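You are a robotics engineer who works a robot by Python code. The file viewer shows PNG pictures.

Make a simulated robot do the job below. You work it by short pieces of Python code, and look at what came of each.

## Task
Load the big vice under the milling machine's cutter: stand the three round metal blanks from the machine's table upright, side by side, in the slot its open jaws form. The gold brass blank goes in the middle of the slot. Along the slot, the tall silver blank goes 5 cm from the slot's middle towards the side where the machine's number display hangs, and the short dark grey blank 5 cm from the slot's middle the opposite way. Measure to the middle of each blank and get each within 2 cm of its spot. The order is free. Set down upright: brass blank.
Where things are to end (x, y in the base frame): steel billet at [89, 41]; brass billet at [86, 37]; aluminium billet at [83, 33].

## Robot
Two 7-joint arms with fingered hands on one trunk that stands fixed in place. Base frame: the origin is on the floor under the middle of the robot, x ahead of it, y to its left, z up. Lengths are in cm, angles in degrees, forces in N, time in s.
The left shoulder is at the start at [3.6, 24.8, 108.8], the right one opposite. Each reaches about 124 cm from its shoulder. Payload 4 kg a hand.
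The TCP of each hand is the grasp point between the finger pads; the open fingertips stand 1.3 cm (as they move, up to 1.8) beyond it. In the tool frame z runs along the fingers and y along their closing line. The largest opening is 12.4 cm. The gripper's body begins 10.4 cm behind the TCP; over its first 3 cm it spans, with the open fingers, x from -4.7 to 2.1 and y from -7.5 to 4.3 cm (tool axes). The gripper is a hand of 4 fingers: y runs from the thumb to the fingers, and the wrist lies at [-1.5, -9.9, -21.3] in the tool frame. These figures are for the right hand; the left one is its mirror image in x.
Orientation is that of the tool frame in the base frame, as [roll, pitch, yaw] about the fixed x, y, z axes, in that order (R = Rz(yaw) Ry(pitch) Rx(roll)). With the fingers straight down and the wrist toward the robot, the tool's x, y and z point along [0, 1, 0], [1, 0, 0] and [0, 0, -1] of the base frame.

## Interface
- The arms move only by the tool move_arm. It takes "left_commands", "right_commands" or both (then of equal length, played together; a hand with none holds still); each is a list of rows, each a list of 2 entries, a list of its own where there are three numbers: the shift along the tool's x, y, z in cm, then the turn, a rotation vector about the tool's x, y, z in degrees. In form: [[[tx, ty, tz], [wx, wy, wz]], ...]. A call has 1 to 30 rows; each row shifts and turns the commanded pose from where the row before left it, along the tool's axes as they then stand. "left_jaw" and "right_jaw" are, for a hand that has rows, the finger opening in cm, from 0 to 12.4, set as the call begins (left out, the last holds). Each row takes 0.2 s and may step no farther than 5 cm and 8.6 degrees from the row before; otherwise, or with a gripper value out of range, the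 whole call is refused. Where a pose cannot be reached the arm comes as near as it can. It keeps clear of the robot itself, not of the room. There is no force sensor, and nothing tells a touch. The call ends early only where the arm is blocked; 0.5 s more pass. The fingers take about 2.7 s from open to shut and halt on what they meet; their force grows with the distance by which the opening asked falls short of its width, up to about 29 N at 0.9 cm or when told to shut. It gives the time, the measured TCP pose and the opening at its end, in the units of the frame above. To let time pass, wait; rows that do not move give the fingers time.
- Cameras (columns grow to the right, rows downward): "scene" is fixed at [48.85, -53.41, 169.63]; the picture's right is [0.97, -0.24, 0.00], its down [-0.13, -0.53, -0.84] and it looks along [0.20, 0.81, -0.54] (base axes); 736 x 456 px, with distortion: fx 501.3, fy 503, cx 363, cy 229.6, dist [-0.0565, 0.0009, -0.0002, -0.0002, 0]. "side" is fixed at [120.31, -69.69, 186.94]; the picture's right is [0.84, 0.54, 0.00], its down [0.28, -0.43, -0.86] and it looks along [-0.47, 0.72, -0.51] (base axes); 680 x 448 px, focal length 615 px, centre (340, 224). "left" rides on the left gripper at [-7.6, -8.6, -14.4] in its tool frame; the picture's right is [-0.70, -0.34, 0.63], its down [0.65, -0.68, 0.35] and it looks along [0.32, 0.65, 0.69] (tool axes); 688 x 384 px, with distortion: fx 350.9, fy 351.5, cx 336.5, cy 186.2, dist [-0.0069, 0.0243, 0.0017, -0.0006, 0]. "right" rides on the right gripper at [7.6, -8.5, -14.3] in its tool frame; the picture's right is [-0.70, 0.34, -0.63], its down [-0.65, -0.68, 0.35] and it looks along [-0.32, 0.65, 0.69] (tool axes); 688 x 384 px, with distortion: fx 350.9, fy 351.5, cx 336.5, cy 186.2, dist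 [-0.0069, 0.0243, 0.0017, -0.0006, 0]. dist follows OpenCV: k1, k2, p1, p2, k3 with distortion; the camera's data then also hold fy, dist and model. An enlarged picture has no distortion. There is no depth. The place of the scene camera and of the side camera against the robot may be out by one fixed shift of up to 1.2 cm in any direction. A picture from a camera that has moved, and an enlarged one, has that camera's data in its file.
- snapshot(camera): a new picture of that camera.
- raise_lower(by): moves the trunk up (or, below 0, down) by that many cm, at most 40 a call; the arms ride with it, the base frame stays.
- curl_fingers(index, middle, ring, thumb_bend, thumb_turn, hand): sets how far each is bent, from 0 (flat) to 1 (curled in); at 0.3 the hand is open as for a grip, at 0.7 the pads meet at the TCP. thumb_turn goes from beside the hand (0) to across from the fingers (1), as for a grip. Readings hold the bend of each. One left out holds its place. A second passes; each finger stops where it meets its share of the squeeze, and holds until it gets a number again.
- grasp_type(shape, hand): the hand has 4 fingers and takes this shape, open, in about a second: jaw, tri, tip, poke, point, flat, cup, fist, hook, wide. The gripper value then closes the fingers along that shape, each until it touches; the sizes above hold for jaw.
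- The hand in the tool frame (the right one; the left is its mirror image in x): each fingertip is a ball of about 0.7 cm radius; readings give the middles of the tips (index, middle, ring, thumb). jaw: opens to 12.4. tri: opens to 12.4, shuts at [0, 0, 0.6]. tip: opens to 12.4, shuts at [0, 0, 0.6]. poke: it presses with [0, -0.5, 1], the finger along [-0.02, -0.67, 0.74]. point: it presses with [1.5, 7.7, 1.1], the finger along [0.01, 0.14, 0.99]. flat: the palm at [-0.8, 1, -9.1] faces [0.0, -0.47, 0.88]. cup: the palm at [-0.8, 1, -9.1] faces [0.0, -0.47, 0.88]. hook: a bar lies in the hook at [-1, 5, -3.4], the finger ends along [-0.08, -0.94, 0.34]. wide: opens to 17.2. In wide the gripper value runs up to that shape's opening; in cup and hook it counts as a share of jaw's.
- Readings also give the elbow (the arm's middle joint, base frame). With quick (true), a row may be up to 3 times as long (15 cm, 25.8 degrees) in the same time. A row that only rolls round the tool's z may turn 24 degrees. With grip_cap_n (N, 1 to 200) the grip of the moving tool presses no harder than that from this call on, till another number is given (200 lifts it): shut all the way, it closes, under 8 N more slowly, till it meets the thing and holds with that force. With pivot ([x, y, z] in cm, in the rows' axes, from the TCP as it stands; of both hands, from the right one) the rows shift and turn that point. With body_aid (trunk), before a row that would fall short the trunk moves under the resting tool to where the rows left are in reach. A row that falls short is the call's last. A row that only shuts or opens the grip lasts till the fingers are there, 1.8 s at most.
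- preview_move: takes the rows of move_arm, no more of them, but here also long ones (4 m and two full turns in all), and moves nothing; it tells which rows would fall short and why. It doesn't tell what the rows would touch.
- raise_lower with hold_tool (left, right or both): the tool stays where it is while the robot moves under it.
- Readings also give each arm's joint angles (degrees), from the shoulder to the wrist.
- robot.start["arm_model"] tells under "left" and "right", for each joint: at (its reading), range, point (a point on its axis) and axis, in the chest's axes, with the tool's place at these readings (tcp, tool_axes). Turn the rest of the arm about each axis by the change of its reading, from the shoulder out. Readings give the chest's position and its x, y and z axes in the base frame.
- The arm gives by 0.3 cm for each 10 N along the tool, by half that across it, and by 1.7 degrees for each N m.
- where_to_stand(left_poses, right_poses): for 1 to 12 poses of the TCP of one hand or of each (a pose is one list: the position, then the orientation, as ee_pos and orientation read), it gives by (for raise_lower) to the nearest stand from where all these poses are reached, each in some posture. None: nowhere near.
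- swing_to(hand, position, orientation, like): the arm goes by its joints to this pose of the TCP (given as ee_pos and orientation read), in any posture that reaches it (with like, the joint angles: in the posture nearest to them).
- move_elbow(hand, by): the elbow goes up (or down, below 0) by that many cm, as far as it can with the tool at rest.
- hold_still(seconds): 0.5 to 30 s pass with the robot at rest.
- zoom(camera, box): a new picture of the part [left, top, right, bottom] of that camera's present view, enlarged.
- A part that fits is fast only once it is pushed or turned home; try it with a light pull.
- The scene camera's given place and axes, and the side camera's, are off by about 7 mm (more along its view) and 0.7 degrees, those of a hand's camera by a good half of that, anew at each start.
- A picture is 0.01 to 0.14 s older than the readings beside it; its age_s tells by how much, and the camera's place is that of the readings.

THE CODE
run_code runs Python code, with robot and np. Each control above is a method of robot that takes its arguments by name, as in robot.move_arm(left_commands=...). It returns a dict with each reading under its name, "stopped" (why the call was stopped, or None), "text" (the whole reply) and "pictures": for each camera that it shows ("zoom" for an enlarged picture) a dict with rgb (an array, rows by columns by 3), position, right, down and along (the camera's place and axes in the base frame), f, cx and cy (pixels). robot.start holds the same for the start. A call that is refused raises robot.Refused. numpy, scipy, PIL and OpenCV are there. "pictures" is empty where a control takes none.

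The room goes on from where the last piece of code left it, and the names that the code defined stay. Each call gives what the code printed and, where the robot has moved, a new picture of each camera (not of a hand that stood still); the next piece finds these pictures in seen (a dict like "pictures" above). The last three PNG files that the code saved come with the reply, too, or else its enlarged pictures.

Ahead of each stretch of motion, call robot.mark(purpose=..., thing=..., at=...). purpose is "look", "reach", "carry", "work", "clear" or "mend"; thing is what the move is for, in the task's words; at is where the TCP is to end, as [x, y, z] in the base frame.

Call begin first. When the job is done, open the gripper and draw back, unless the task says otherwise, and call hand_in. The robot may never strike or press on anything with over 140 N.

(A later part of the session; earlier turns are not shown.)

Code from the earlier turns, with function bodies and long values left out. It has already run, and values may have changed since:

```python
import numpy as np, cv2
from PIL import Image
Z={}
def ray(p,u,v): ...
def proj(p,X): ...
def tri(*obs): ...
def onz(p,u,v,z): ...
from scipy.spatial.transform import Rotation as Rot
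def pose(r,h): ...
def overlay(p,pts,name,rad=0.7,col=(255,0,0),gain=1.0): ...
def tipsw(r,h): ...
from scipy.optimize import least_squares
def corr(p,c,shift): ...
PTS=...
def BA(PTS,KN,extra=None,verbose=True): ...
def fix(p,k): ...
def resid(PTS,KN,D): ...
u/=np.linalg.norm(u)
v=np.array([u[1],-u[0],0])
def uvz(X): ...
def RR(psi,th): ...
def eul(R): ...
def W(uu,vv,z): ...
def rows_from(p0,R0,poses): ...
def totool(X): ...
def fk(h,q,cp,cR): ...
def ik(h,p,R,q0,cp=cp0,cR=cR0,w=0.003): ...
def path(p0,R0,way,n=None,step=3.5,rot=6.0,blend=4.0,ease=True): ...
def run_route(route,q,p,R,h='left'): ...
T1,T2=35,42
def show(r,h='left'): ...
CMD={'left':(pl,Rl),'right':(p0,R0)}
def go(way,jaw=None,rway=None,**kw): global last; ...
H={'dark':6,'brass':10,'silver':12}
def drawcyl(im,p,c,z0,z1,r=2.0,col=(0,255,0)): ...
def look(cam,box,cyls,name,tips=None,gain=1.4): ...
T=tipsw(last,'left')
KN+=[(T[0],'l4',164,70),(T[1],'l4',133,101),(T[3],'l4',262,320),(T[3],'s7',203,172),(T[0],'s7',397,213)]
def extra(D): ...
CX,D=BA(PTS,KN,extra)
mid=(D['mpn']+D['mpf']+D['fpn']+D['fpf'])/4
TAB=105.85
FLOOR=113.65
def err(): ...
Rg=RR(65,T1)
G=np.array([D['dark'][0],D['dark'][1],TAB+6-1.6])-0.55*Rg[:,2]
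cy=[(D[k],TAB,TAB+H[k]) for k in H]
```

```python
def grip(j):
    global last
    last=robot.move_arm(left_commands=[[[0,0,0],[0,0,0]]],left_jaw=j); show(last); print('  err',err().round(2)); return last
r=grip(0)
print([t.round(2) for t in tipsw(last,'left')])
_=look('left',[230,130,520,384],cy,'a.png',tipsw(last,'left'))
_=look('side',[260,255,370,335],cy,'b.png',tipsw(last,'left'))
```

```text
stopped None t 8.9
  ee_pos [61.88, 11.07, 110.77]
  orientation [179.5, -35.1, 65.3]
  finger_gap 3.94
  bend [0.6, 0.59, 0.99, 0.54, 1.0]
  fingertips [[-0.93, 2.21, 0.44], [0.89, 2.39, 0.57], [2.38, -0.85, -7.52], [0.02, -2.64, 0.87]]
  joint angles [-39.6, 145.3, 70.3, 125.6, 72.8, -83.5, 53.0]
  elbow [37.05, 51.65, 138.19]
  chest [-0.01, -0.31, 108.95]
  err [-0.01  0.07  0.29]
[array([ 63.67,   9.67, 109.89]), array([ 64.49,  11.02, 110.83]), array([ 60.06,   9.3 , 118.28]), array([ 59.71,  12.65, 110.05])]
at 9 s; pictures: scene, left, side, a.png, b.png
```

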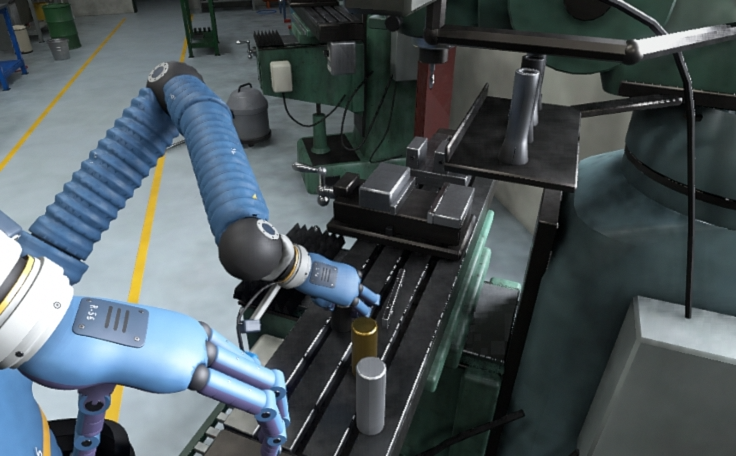

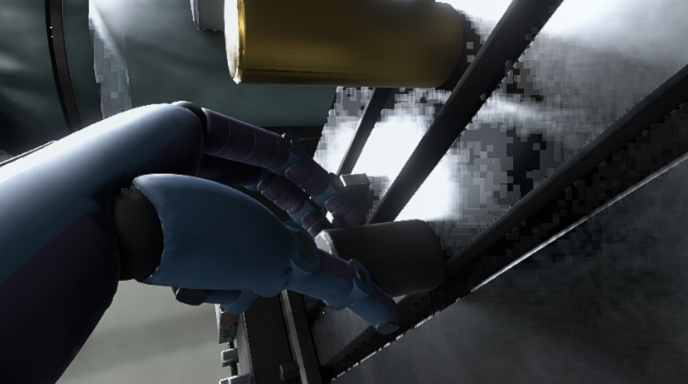

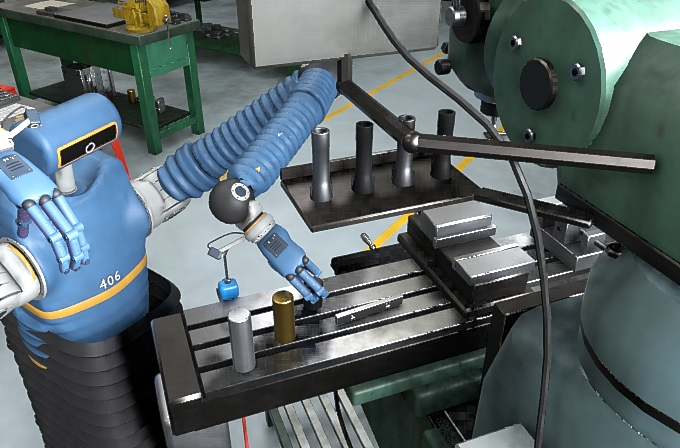

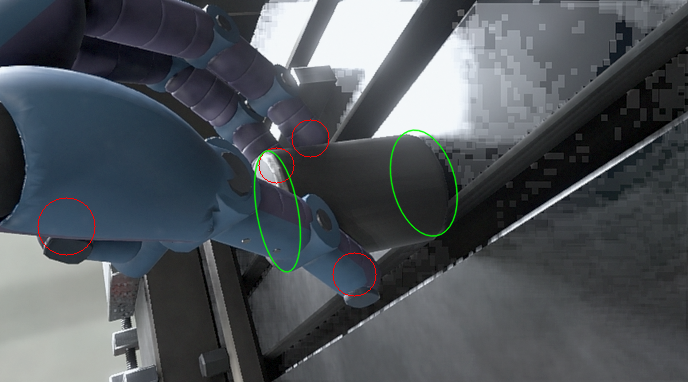

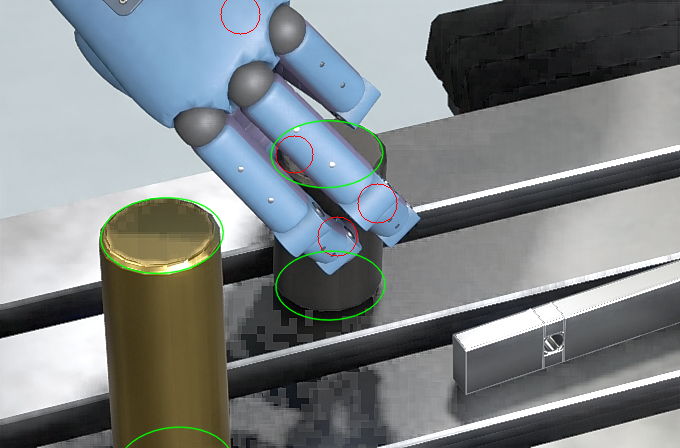

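```python
def hold(k,c):
    p,R=pose(last,'left'); return {'b':R.T@(np.array([c[0],c[1],TAB])-p),'ax':R.T@np.array([0,0,1.]),'h':H[k]}
HB=hold('dark',(62.05,11.4)); print(HB)
def tcp_for(bottom,R): return np.array(bottom)-R@HB['b']
Rp=RR(54.1,T1); e0=np.array([0.05,0.03,0.1])
goal=tcp_for(W(4.8,0,FLOOR),Rp)
robot.mark(purpose='carry',thing='short dark grey blank',at=goal.round(1).tolist())
c=CMD['left'][0]
r=go([(c+[0,0.5,6],RR(64,T1)),(tcp_for(W(-20,-1,FLOOR+3.5),Rp),RR(56,T1)),(tcp_for(W(-3,0,FLOOR+3.3),Rp)-e0,Rp)],step=3.0)
def held():
    p,R=pose(last,'left'); b=p+R@HB['b']; return b,b+R@HB['ax']*HB['h']
b,t=held(); print(uvz(b),uvz(t))
cy=[(b,b[2],t[2])]
_=look('left',[230,130,520,384],cy,'a.png',tipsw(last,'left'))
_=look('scene',[310,50,520,240],cy,'b.png',tipsw(last,'left'))
_=look('side',[400,190,530,285],cy,'c.png',tipsw(last,'left'))
```

```text
{'b': array([-2.52561903, -0.0204381 ,  4.23851753]), 'ax': array([ 0.57500525,  0.00713961, -0.81811856]), 'h': 6}
rows 15 max 3.05 1.54
stopped None t 13.2
  ee_pos [83.73, 34.56, 122.1]
  orientation [-179.7, -35.0, 53.9]
  finger_gap 3.59
  bend [0.6, 0.59, 1.0, 0.55, 1.0]
  fingertips [[-0.95, 2.07, 0.54], [0.92, 2.46, 0.66], [2.47, -0.57, -7.95], [-0.03, -2.69, 0.84]]
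  joint angles [-43.0, 131.1, 70.9, 95.2, 79.8, -65.5, 1.2]
  elbow [32.65, 61.44, 131.58]
  chest [0.12, -0.05, 109.21]
  err [0.02 0.02 0.33] [ 0.14  0.2  -0.03]
[-3.0200e+00 -4.0000e-02  1.1718e+02] [-3.0100e+00  3.0000e-02  1.2318e+02]
at 13 s; pictures: scene, left, side, a.png, b.png, c.png
```

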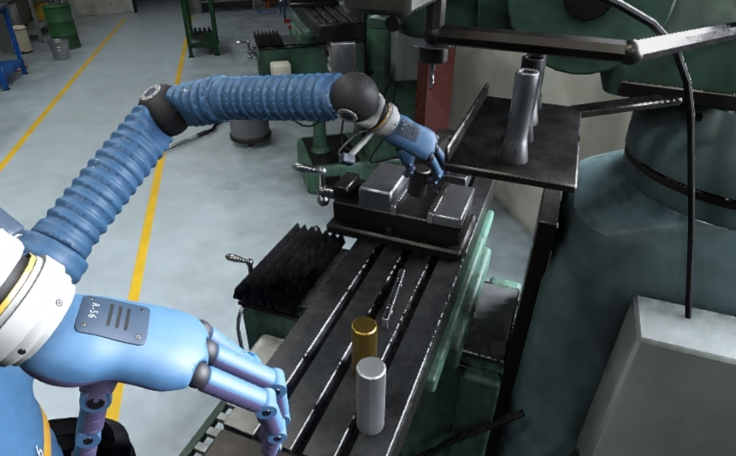

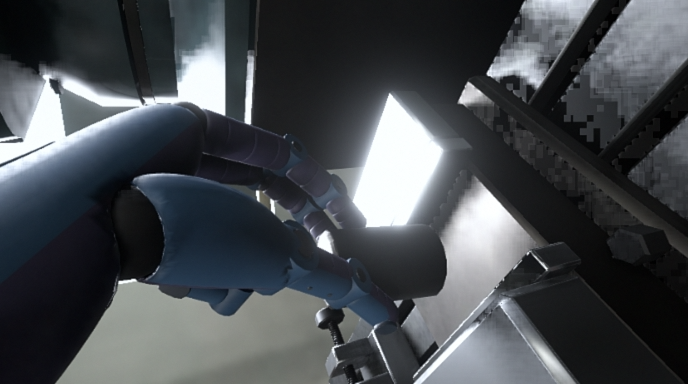

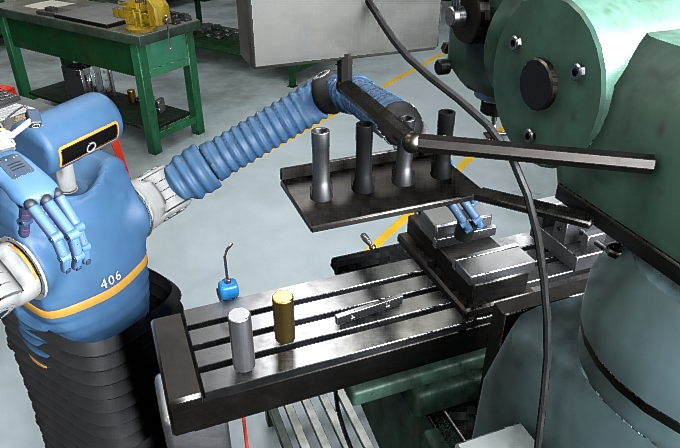

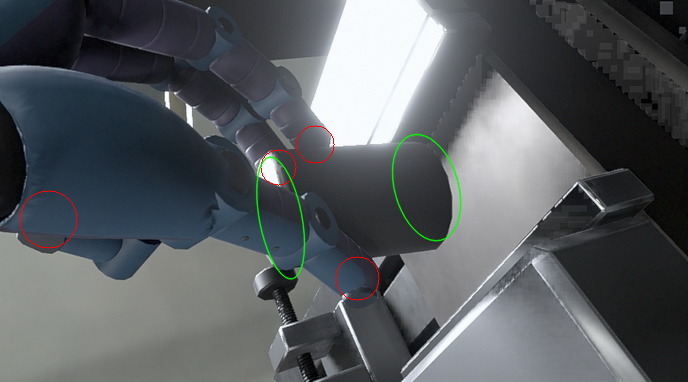

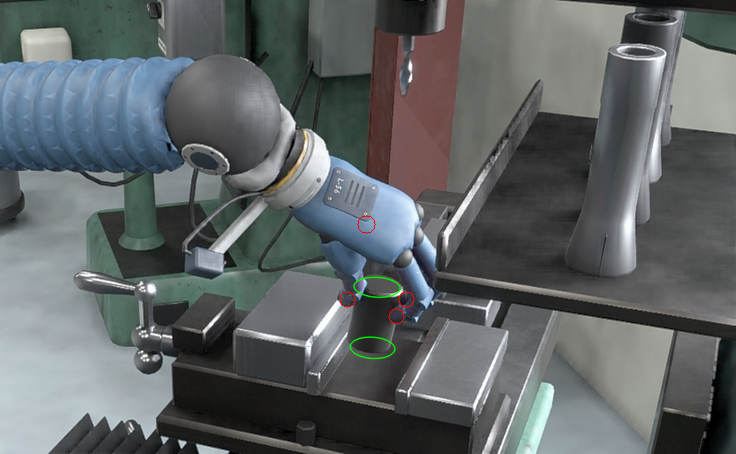

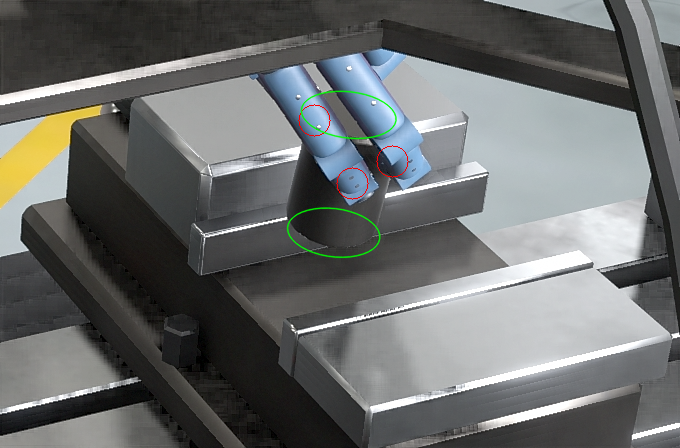

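```python
def zz(cam,box):
    k={'scene':'s','side':'d','left':'l','right':'r'}[cam]
    return fix(robot.zoom(camera=cam,box=[int(b) for b in box])['pictures']['zoom'],k)
def fitcyl(sil,rim,b0,h,rimtop=()):
    def unpack(x):
        ax=x[3]*u+x[4]*v+np.array([0,0,1.]); return x[:3],ax/np.linalg.norm(ax)
    def res(x):
        b,ax=unpack(x); r=[]
        for p,a,c in sil:
            o,d=ray(p,a,c); n=np.cross(d,ax); n/=np.linalg.norm(n); r.append(abs((o-b)@n)-1.98)
        for lst,off in ((rim,0.1),(rimtop,h-0.1)):
          for p,a,c in lst:
            o,d=ray(p,a,c); cen=b+ax*off
            e1=np.cross(ax,[1,0,0]);e1/=np.linalg.norm(e1);e2=np.cross(ax,e1);an=np.linspace(0,2*np.pi,720)
            Q=cen+1.93*(np.outer(np.cos(an),e1)+np.outer(np.sin(an),e2))-o
            r.append(np.min(np.linalg.norm(Q-np.outer(Q@d,d),axis=1)))
        return np.r_[r,0.02*(x[:3]-b0),0.1*x[3:]]
    o=least_squares(res,np.r_[b0,0,0]); b,ax=unpack(o.x)
    print('bottom',uvz(b),'top',uvz(b+h*ax),'tilt u,v',np.degrees(o.x[3:]).round(1),'res',o.fun[:-5].round(2)); return b,ax
A=zz('left',[230,130,520,384]);B=zz('scene',[390,150,460,215]);C=zz('side',[435,200,505,255])
Image.fromarray(overlay(A,[],None,gain=1.8)).save('a.png');Image.fromarray(overlay(B,[],None,gain=1.8)).save('b.png');Image.fromarray(overlay(C,[],None,gain=1.8)).save('c.png')
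```

```text
at 13 s; pictures: a.png, b.png, c.png
```

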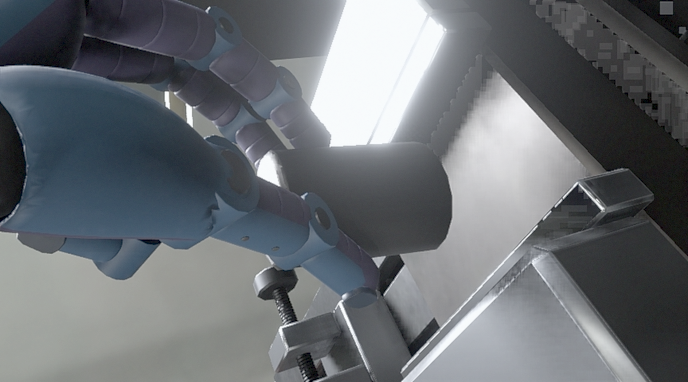

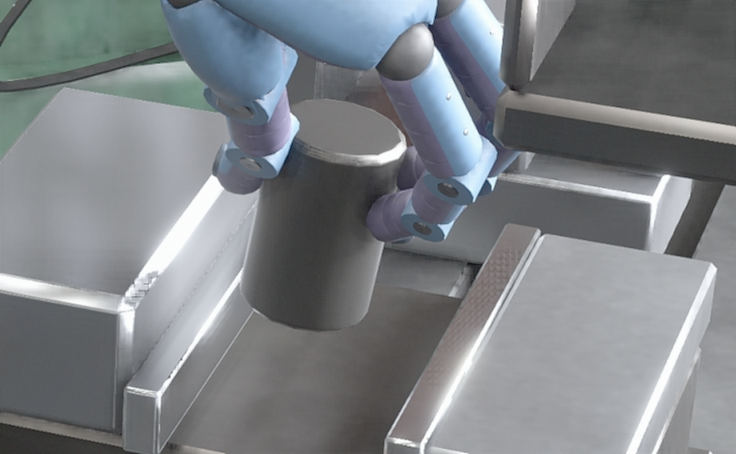

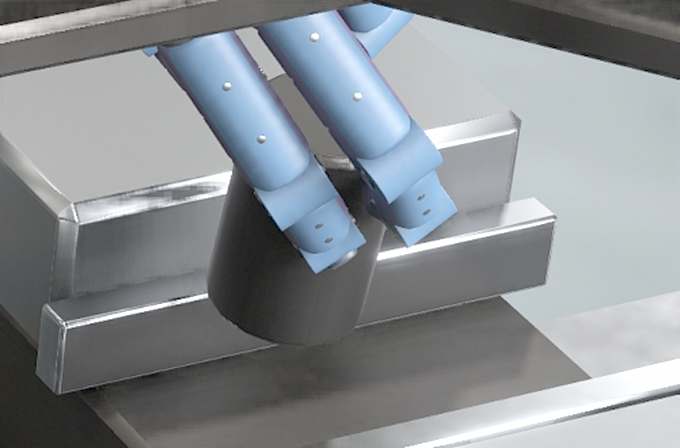

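```python
bb,ax=fitcyl([(A,335,146),(A,415,142),(A,375,256),(A,432,250),(B,261,190),(B,241,280),(B,405,158),(B,369,305),(C,231,180),(C,208,282),(C,381,245),(C,360,315)],
 [(A,452,200),(B,310,330),(C,295,345)],b,6,rimtop=[(B,340,99)])
# vice corners as the hand camera sees them
for n in ('mpn','fpn','mbn','fbn'): print(n,proj(A,D[n]).round(0))
im=overlay(A,[D[n] for n in ('mpn','fpn','mbn','fbn','mpb')]+[W(-6.2,3.55,FLOOR),W(-6.2,0,FLOOR),W(6.2,0,FLOOR),W(6.2,-3.5,FLOOR)],'a.png',rad=0.1,gain=1.8)
```

```text
bottom [ -3.    -0.39 117.5 ] top [ -2.89   0.38 123.45] tilt u,v [1.1 7.4] res [ 0.03  0.02 -0.07 -0.03  0.02  0.05 -0.02 -0.05 -0.05 -0.06  0.05 -0.02
  0.1   0.01  0.05  0.04]
mpn [579. 187.]
fpn [445.  34.]
mbn [535. 256.]
fbn [370. -56.]
at 13 s; pictures: a.png
```

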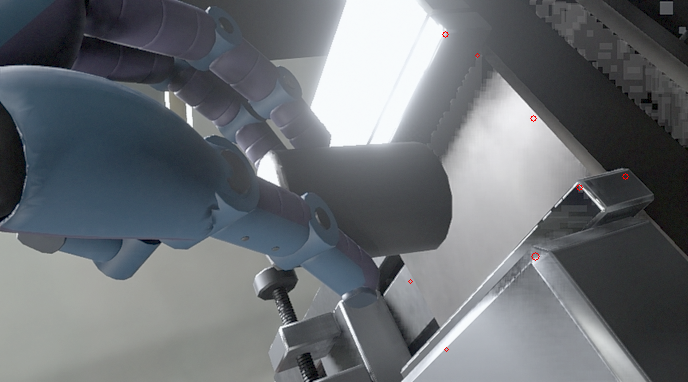

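```python
def sethold(b,ax):
    p,R=pose(last,'left'); HB['b']=R.T@(b-p); HB['ax']=R.T@ax
def level(frac=1.0):
    p,R=pose(last,'left'); ax=R@HB['ax']; n=np.cross(ax,[0,0,1.]); a=np.arcsin(np.linalg.norm(n))
    return Rot.from_rotvec(n/np.linalg.norm(n)*a*frac).as_matrix()@CMD['left'][1]
sethold(bb-[0,0,0.05],ax)
Rp=level(0.85); e=err()
goal=tcp_for(W(4.75,0.25,FLOOR),Rp)
robot.mark(purpose='carry',thing='short dark grey blank',at=goal.round(1).tolist())
r=go([(goal+[0,0,2.2]-e,Rp),(goal-e,Rp)],n=10,blend=1.5)
b,t=held(); print(uvz(b),uvz(t)); print([uvz(x) for x in tipsw(last,'left')])
cy=[(W(4.75,0.25,0),FLOOR,FLOOR+6)]
_=look('left',[230,130,520,384],cy,'a.png',tipsw(last,'left'),gain=1.8)
_=look('scene',[390,150,460,215],cy,'b.png',tipsw(last,'left'),gain=1.8)
_=look('side',[450,200,520,255],cy,'c.png',tipsw(last,'left'),gain=1.8)
```

```text
rows 10 max 1.3 1.05
stopped None t 15.5
  ee_pos [88.27, 40.65, 118.37]
  orientation [172.0, -35.9, 58.7]
  finger_gap 3.53
  bend [0.6, 0.59, 1.0, 0.55, 1.0]
  fingertips [[-0.88, 2.16, 0.62], [0.92, 2.3, 0.63], [2.47, -0.57, -7.95], [-0.04, -2.81, 0.84]]
  joint angles [-47.8, 126.5, 70.9, 93.0, 74.1, -55.6, 0.2]
  elbow [31.97, 64.3, 127.42]
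  chest [-0.0, 0.06, 109.22]
  err [-0.03 -0.04  0.39] [ 0.08 -0.28 -0.03]
[  4.68   0.26 113.71] [  4.68   0.33 119.71]
[array([  3.86,   2.37, 117.6 ]), array([  5.32,   2.39, 118.66]), array([  1.52,  -1.35, 126.13]), array([  4.68,  -2.6 , 117.36])]
at 16 s; pictures: scene, left, side, a.png, b.png, c.png
```

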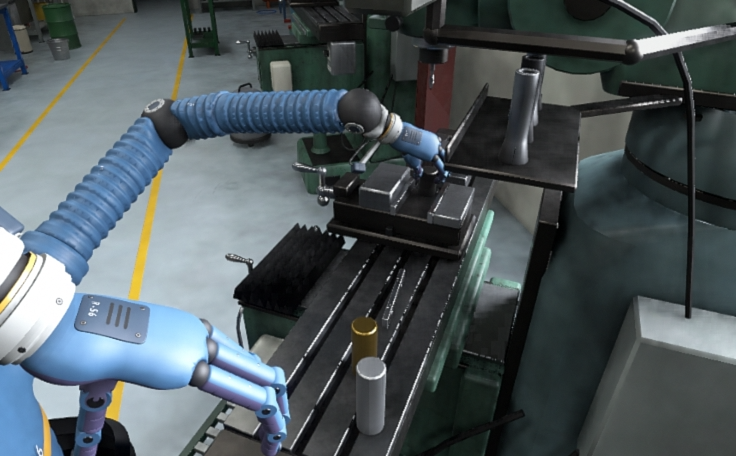

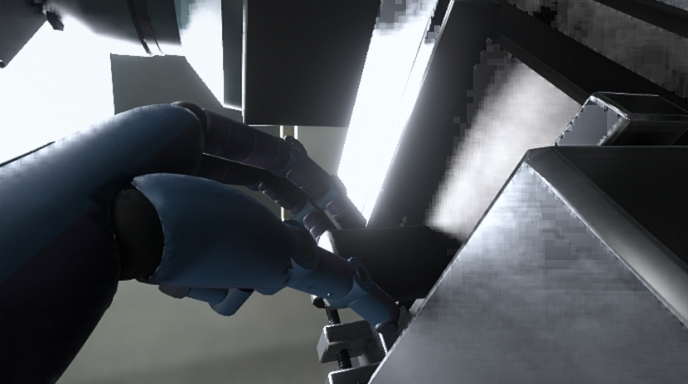

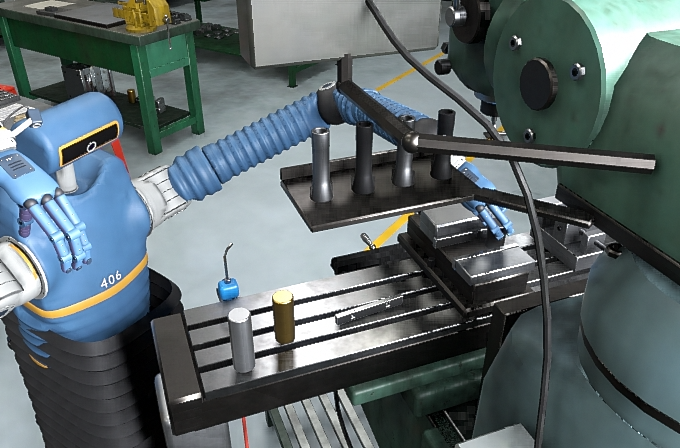

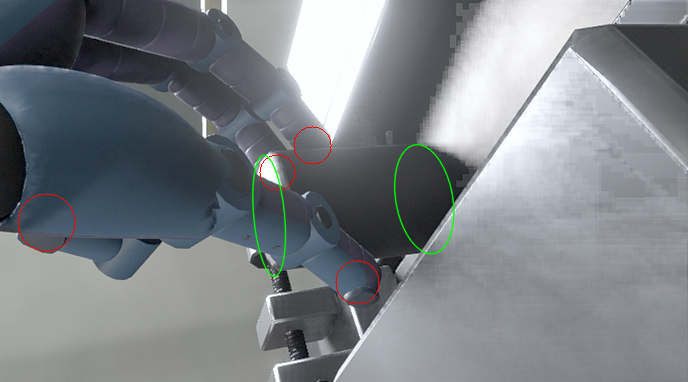

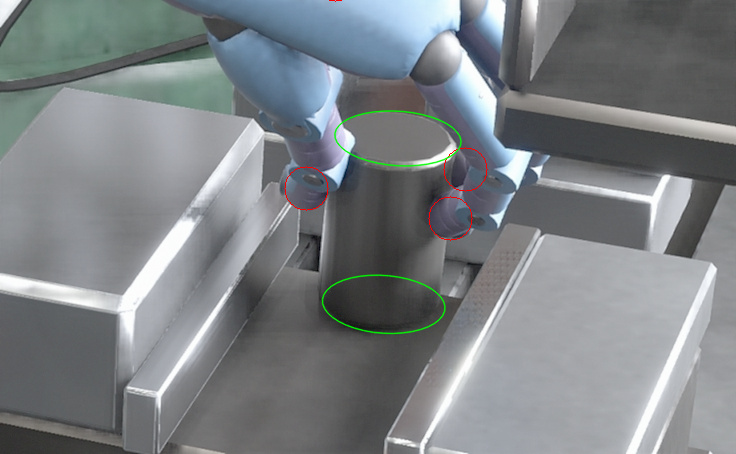

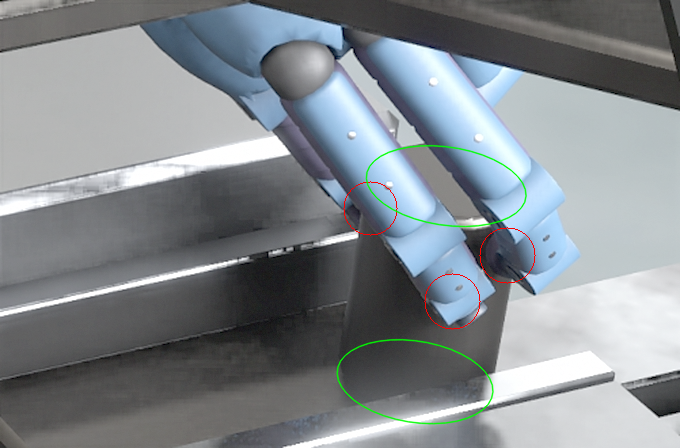

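```python
c,Rc=CMD['left']
back=c+[0,0,5.5]-6*u
robot.mark(purpose='clear',thing='short dark grey blank',at=back.round(1).tolist())
r=grip(5.4); print([uvz(x) for x in tipsw(last,'left')])
assert r['left_finger_gap']>5.0
r=go([(c+[0,0,3.0]-0.6*u,Rc),(back,RR(50,T1+2))],n=6,blend=2)
_=look('left',[230,130,520,384],cy,'a.png',None,gain=1.8)
_=look('scene',[390,150,460,215],cy,'b.png',None,gain=1.8)
_=look('side',[450,200,520,255],cy,'c.png',None,gain=1.8)
```

```text
stopped None t 17.1
  ee_pos [88.25, 40.63, 118.36]
  orientation [172.0, -35.9, 58.8]
  finger_gap 5.89
  bend [0.53, 0.52, 0.95, 0.49, 1.0]
  fingertips [[-0.91, 3.41, 0.52], [0.94, 3.37, 0.51], [2.4, -0.98, -6.78], [-0.02, -3.88, 0.59]]
  joint angles [-47.9, 126.5, 70.8, 93.0, 74.1, -55.6, 0.2]
  elbow [31.97, 64.3, 127.42]
  chest [-0.05, 0.03, 109.22]
  err [-0.05 -0.06  0.38]
[array([  3.75,   3.6 , 117.79]), array([  5.24,   3.44, 118.88]), array([  2.12,  -1.65, 125.1 ]), array([  4.52,  -3.69, 117.44])]
rows 6 max 2.19 2.74
stopped None t 18.9
  ee_pos [84.79, 35.82, 123.82]
  orientation [179.8, -37.3, 50.1]
  finger_gap 5.43
  bend [0.53, 0.52, 0.95, 0.52, 1.0]
  fingertips [[-0.91, 3.41, 0.52], [0.94, 3.37, 0.51], [2.42, -1.01, -6.74], [0.01, -3.56, 0.66]]
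  joint angles [-43.2, 130.3, 71.9, 93.5, 81.1, -63.4, -5.6]
  elbow [32.09, 62.29, 131.14]
  chest [0.05, -0.04, 109.07]
  err [ 0.01 -0.01  0.34] [ 0.13 -0.31 -0.02]
at 19 s; pictures: scene, left, side, a.png, b.png, c.png
```

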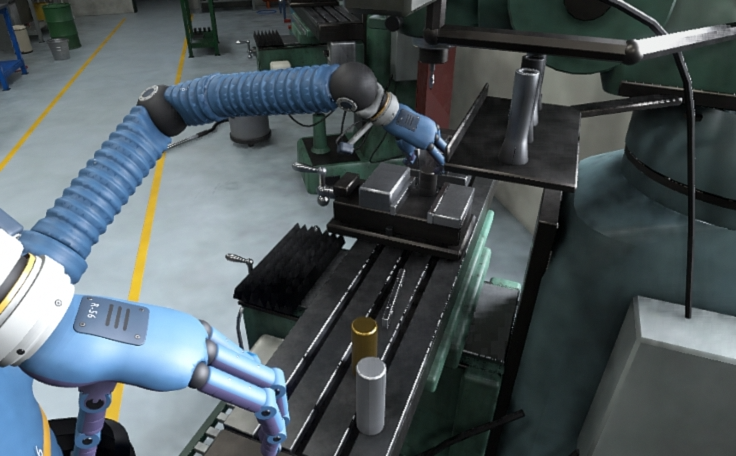

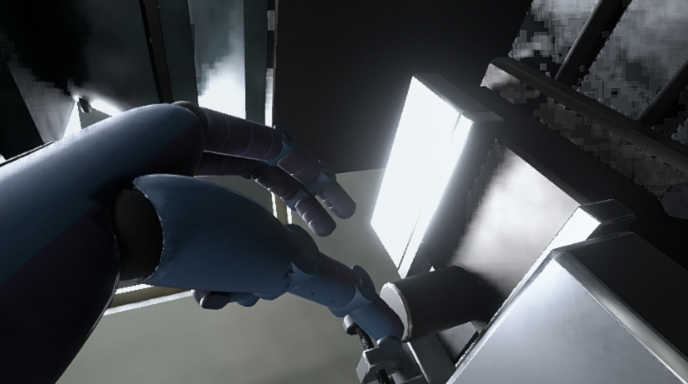

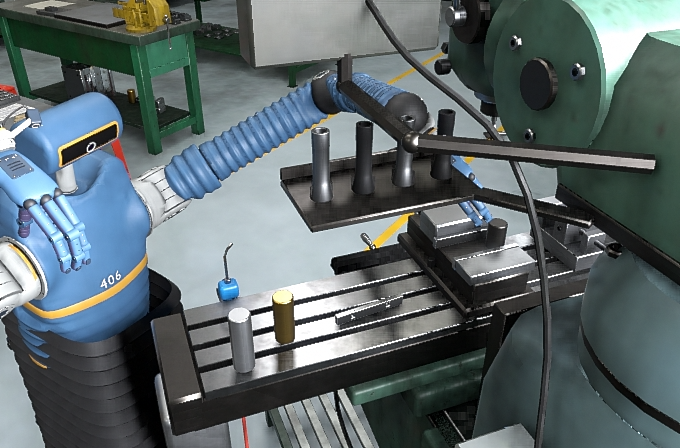

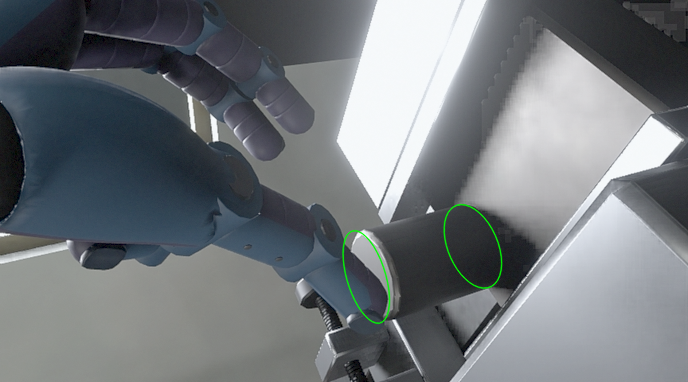

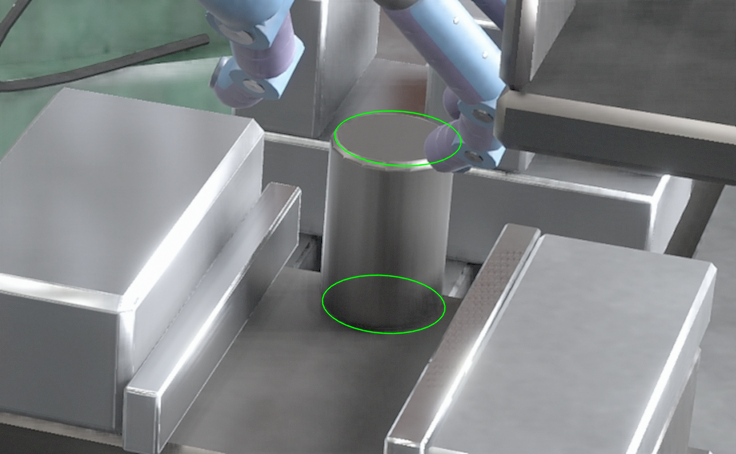

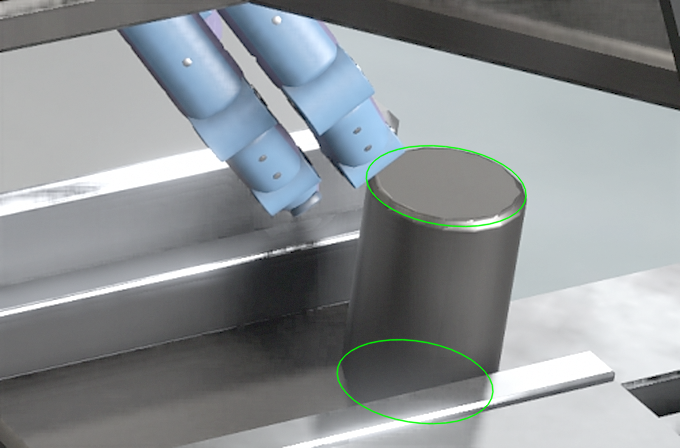

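```python
def RR2(psi,th,roll):
    a=np.radians(psi); return Rot.from_rotvec(np.radians(roll)*np.array([np.cos(a),np.sin(a),0])).as_matrix()@RR(psi,th)
Rg=RR2(-15,T2,-4)
G=np.array([D['brass'][0],D['brass'][1],TAB+10-2.2])-0.65*Rg[:,2]+0.1*Rg[:,1]
print(G)
e=np.array([0.04,0,0.27])
way=[(G+[-0.5,1.0,8]-e,RR2(-12,T2,-4)),(G-e,Rg)]
P=path(*CMD['left'],way,n=22)
print(robot.preview_move(left_commands=rows_from(*CMD['left'],P))['text'])
robot.mark(purpose='reach',thing='gold brass blank',at=G.round(1).tolist())
r=go(way,jaw=7.0,n=22)
cy=[(D[k],TAB,TAB+H[k]) for k in ('brass','silver')]
_=look('left',[230,130,560,384],cy,'a.png',tipsw(last,'left'),gain=1.6)
_=look('scene',[305,285,425,375],cy,'b.png',tipsw(last,'left'),gain=1.6)
_=look('side',[220,260,340,350],cy,'c.png',tipsw(last,'left'),gain=1.3)
```

```text
[ 62.85093308   0.46811903 114.13884311]
every row is in reach
left fingertips at the last pose, as now bent (base frame): [[61.6, -2.8, 113.3], [62.9, -3.1, 114.5], [60.6, 2.5, 120.6], [64.1, 3.7, 113.4]]
rows 22 max 2.49 3.77
stopped None t 24.4
  ee_pos [62.79, 0.42, 114.12]
  orientation [175.1, -41.7, -11.6]
  finger_gap 7.12
  bend [0.47, 0.48, 0.95, 0.47, 1.0]
  fingertips [[-0.96, 4.26, 0.51], [0.87, 4.11, 0.45], [2.42, -1.01, -6.74], [0.0, -4.32, 0.49]]
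  joint angles [-48.5, 134.0, 78.1, 122.7, 103.3, -33.5, -36.9]
  elbow [35.87, 59.77, 129.97]
  chest [-0.12, -0.17, 109.14]
  err [-0.02 -0.05  0.25] [0.38 0.1  0.12]
at 24 s; pictures: scene, left, side, a.png, b.png, c.png
```

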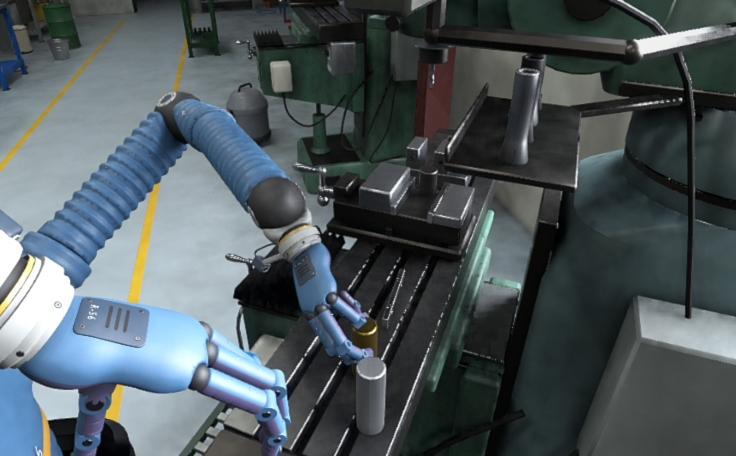

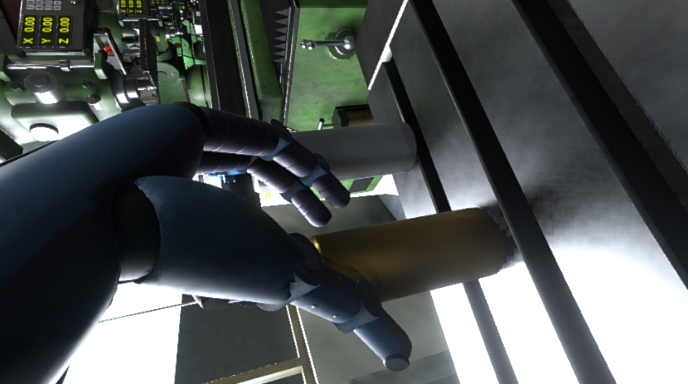

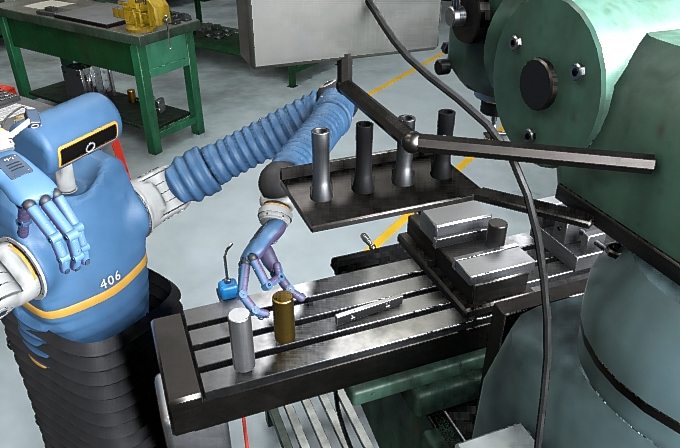

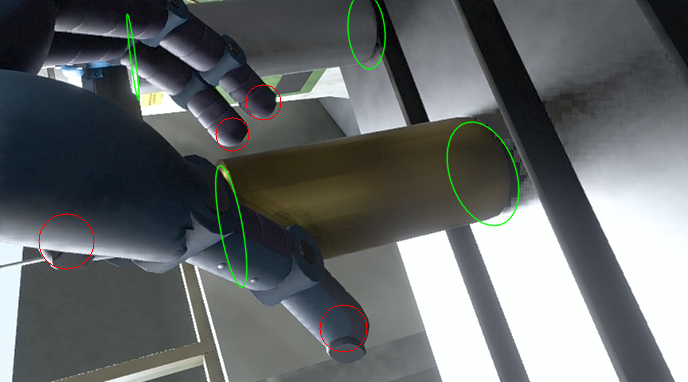

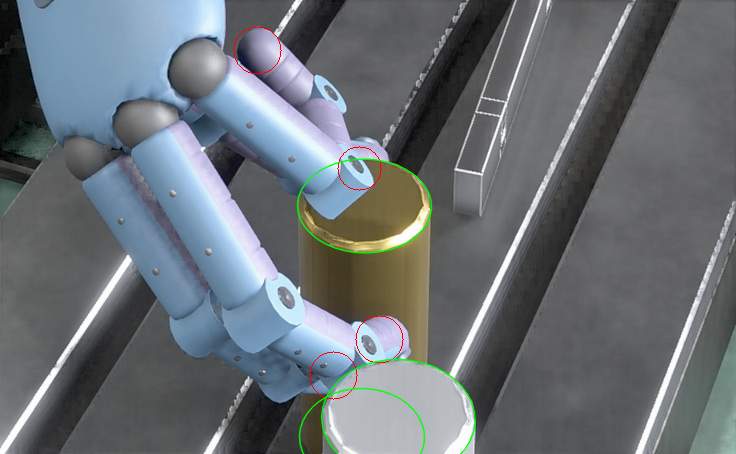

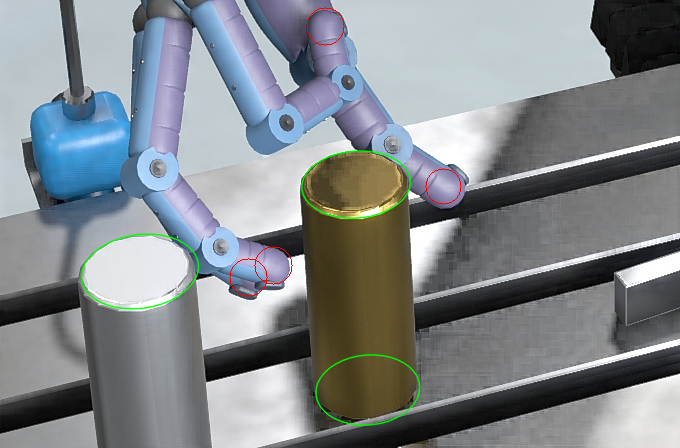

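```python
r=grip(0)
print([t.round(2) for t in tipsw(last,'left')])
_=look('left',[230,130,560,384],cy,'a.png',tipsw(last,'left'),gain=1.6)
_=look('scene',[305,285,425,375],cy,'b.png',tipsw(last,'left'),gain=1.6)
_=look('side',[220,260,340,350],cy,'c.png',tipsw(last,'left'),gain=1.3)
```

```text
stopped None t 26.4
  ee_pos [62.73, 0.47, 114.11]
  orientation [174.9, -41.8, -11.5]
  finger_gap 4.14
  bend [0.61, 0.6, 0.97, 0.53, 1.0]
  fingertips [[-0.81, 2.08, 0.38], [0.87, 2.28, 0.52], [2.38, -0.96, -6.98], [-0.03, -2.85, 0.9]]
  joint angles [-48.5, 133.9, 78.2, 122.8, 103.3, -33.4, -36.9]
  elbow [35.87, 59.77, 129.97]
  chest [-0.14, -0.18, 109.14]
  err [-0.08  0.    0.24]
[array([ 61.84,  -1.5 , 113.43]), array([ 63.11,  -1.97, 114.45]), array([ 60.3 ,   2.57, 120.82]), array([ 64.01,   3.02, 113.23])]
at 26 s; pictures: scene, left, side, a.png, b.png, c.png
```

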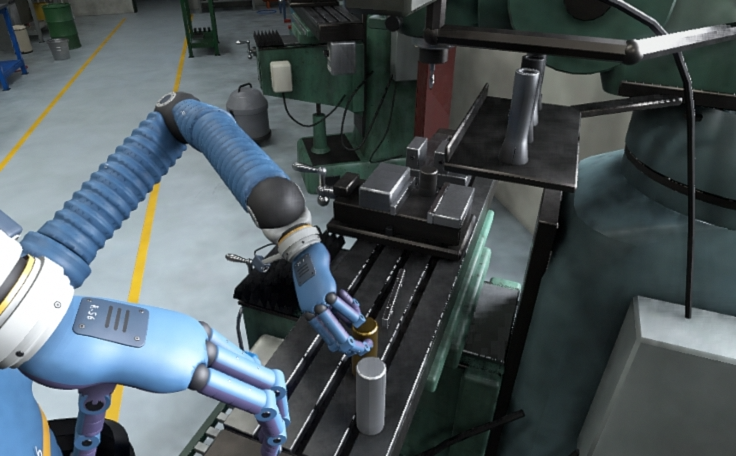

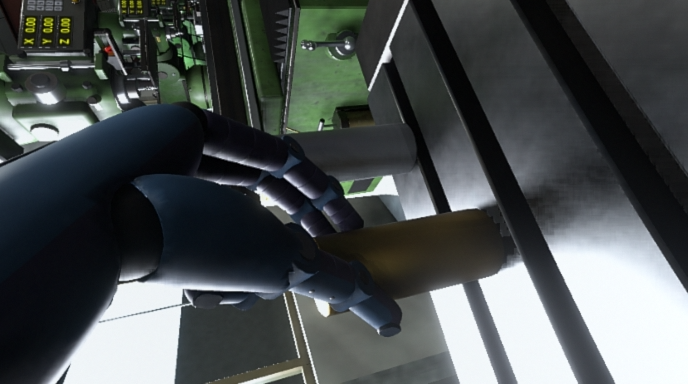

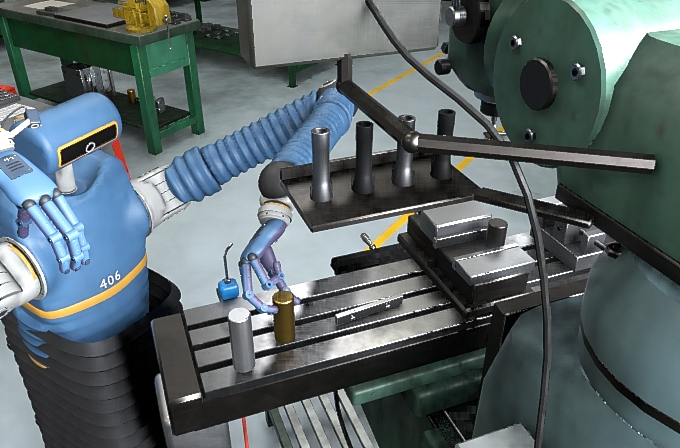

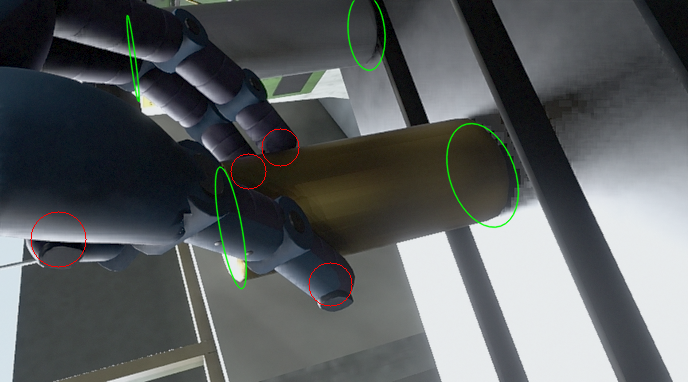

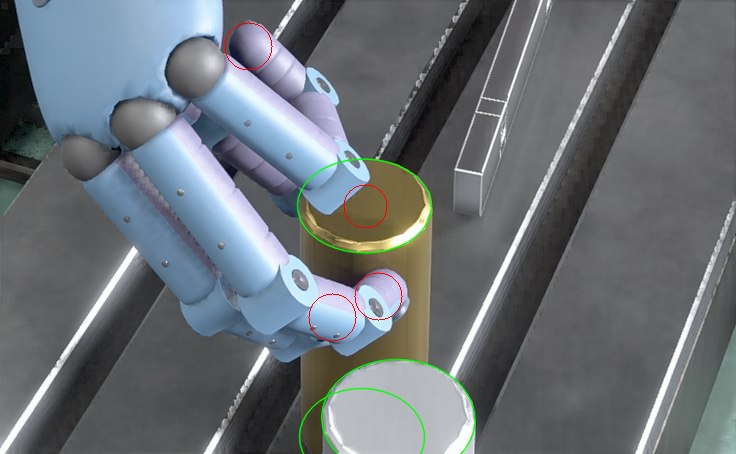

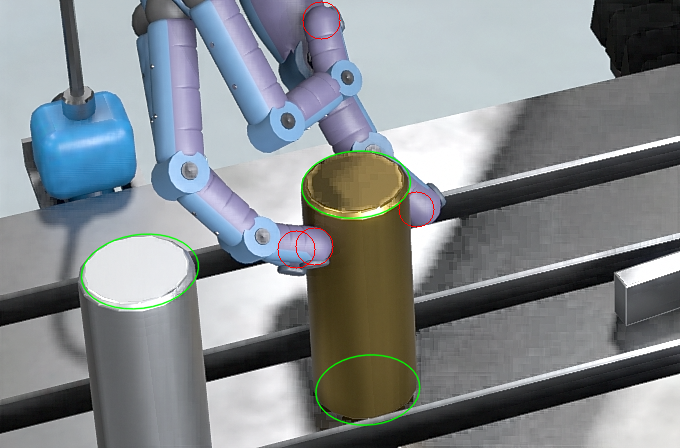

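```python
HB=hold('brass',(63.29,0.42)); print(HB)
Rp=RR2(54.1,T2,-4)
goal=tcp_for(W(-0.1,0.1,FLOOR),Rp)
robot.mark(purpose='carry',thing='gold brass blank',at=goal.round(1).tolist())
c,Rc=CMD['left']
r=go([(c+[0,0,2.5],Rc)],n=4)
b,t=held(); print(b,t)
cy=[(b,b[2],t[2])]
_=look('left',[230,130,560,384],cy,'a.png',tipsw(last,'left'),gain=1.6)
_=look('scene',[305,285,425,375],cy,'b.png',tipsw(last,'left'),gain=1.6)
_=look('side',[220,260,340,350],cy,'c.png',tipsw(last,'left'),gain=1.3)
```

```text
{'b': array([-5.08904121, -0.64288518,  6.49861972]), 'ax': array([ 0.66653247,  0.06626856, -0.74252471]), 'h': 10}
rows 4 max 0.98 0.0
stopped None t 27.7
  ee_pos [62.75, 0.41, 116.65]
  orientation [174.8, -41.6, -11.5]
  finger_gap 3.57
  bend [0.62, 0.6, 1.0, 0.55, 1.0]
  fingertips [[-0.89, 1.95, 0.54], [0.86, 2.26, 0.63], [2.41, -0.62, -7.89], [-0.09, -2.89, 0.81]]
  joint angles [-47.3, 134.2, 79.5, 121.2, 106.6, -35.2, -38.6]
  elbow [35.75, 59.69, 130.91]
  chest [0.19, -0.14, 109.14]
  err [-0.06 -0.06  0.28] [0.18 0.24 0.02]
[ 63.27953515   0.35456749 108.38802567] [ 63.31634227   0.36035656 118.38795626]
at 28 s; pictures: scene, left, side, a.png, b.png, c.png
```

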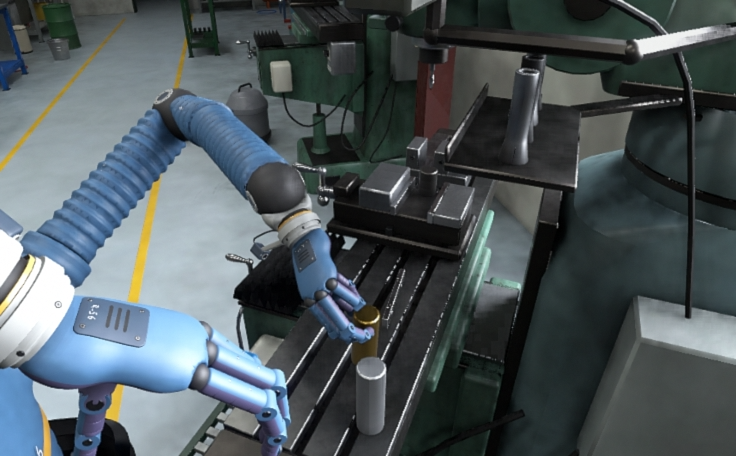

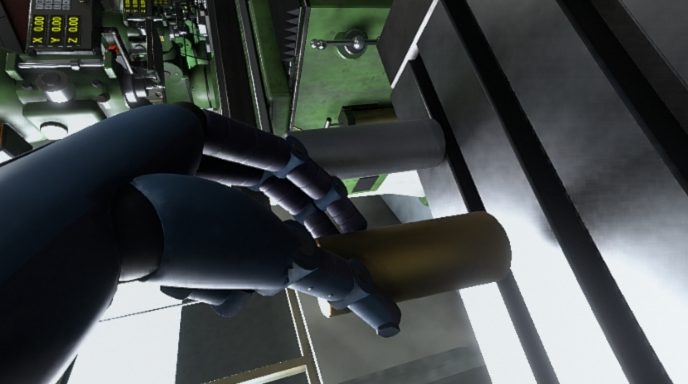

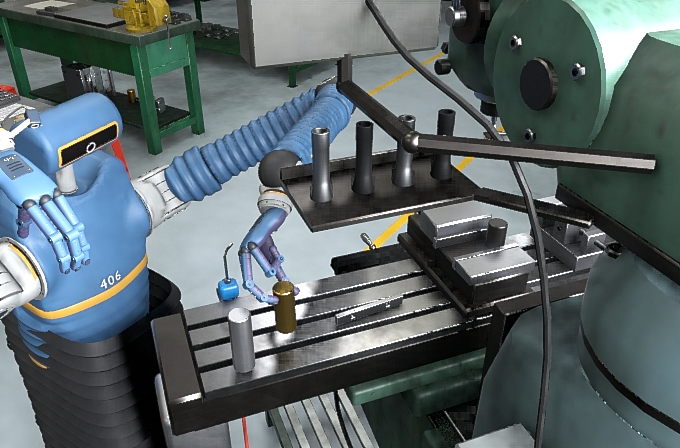

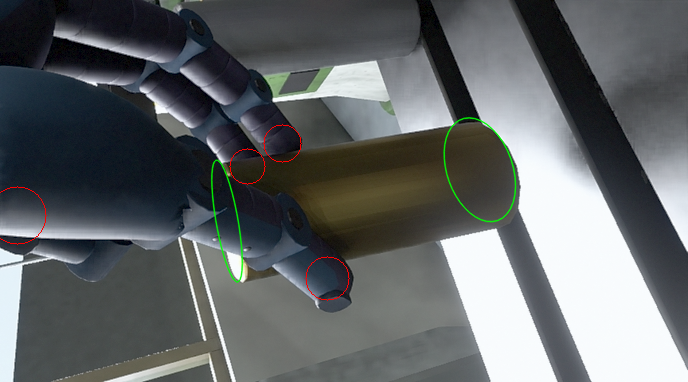

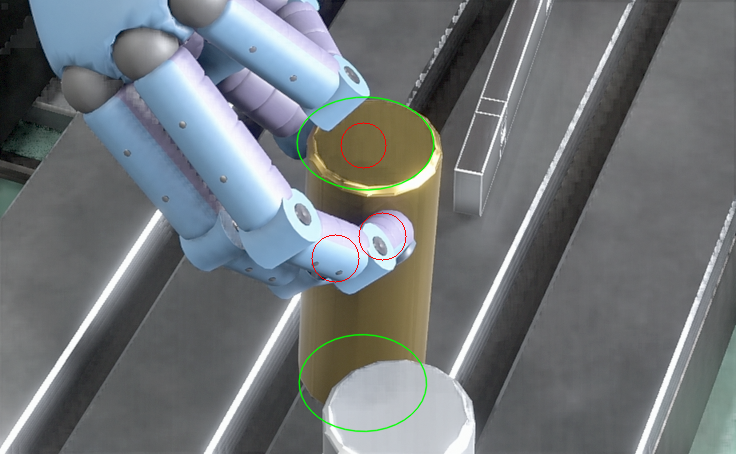

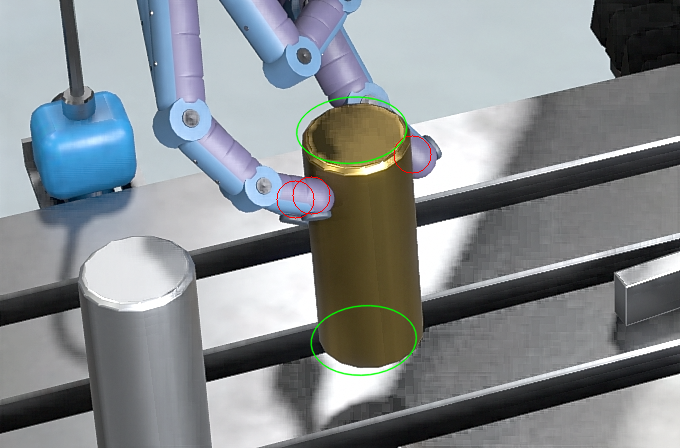

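```python
A0=zz('left',[230,130,560,384]);B0=zz('scene',[305,285,425,375])
last=robot.hold_still(seconds=1.0); show(last)
A=zz('left',[230,130,560,384]);B=zz('scene',[305,285,425,375]);C=zz('side',[220,260,340,350])
def ana(P0,P1):
    g0=cv2.cvtColor(overlay(P0,[],None,gain=1.6),cv2.COLOR_RGB2GRAY);g1=cv2.cvtColor(overlay(P1,[],None,gain=1.6),cv2.COLOR_RGB2GRAY)
    return np.dstack([g0,g1,g1])
Image.fromarray(ana(A0,A)).save('a.png');Image.fromarray(ana(B0,B)).save('b.png');overlay(C,[],'c.png');
```

```text
stopped None t 28.7
  ee_pos [62.72, 0.42, 116.65]
  orientation [174.8, -41.6, -11.5]
  finger_gap 3.62
  bend [0.62, 0.6, 1.0, 0.55, 1.0]
  fingertips [[-0.78, 1.94, 0.46], [0.86, 2.26, 0.63], [2.4, -0.59, -7.86], [-0.06, -2.89, 0.83]]
  joint angles [-47.3, 134.2, 79.5, 121.3, 106.6, -35.1, -38.6]
  elbow [35.75, 59.69, 130.91]
  chest [0.17, -0.14, 109.14]
at 29 s; pictures: scene, side, a.png, b.png, c.png
```

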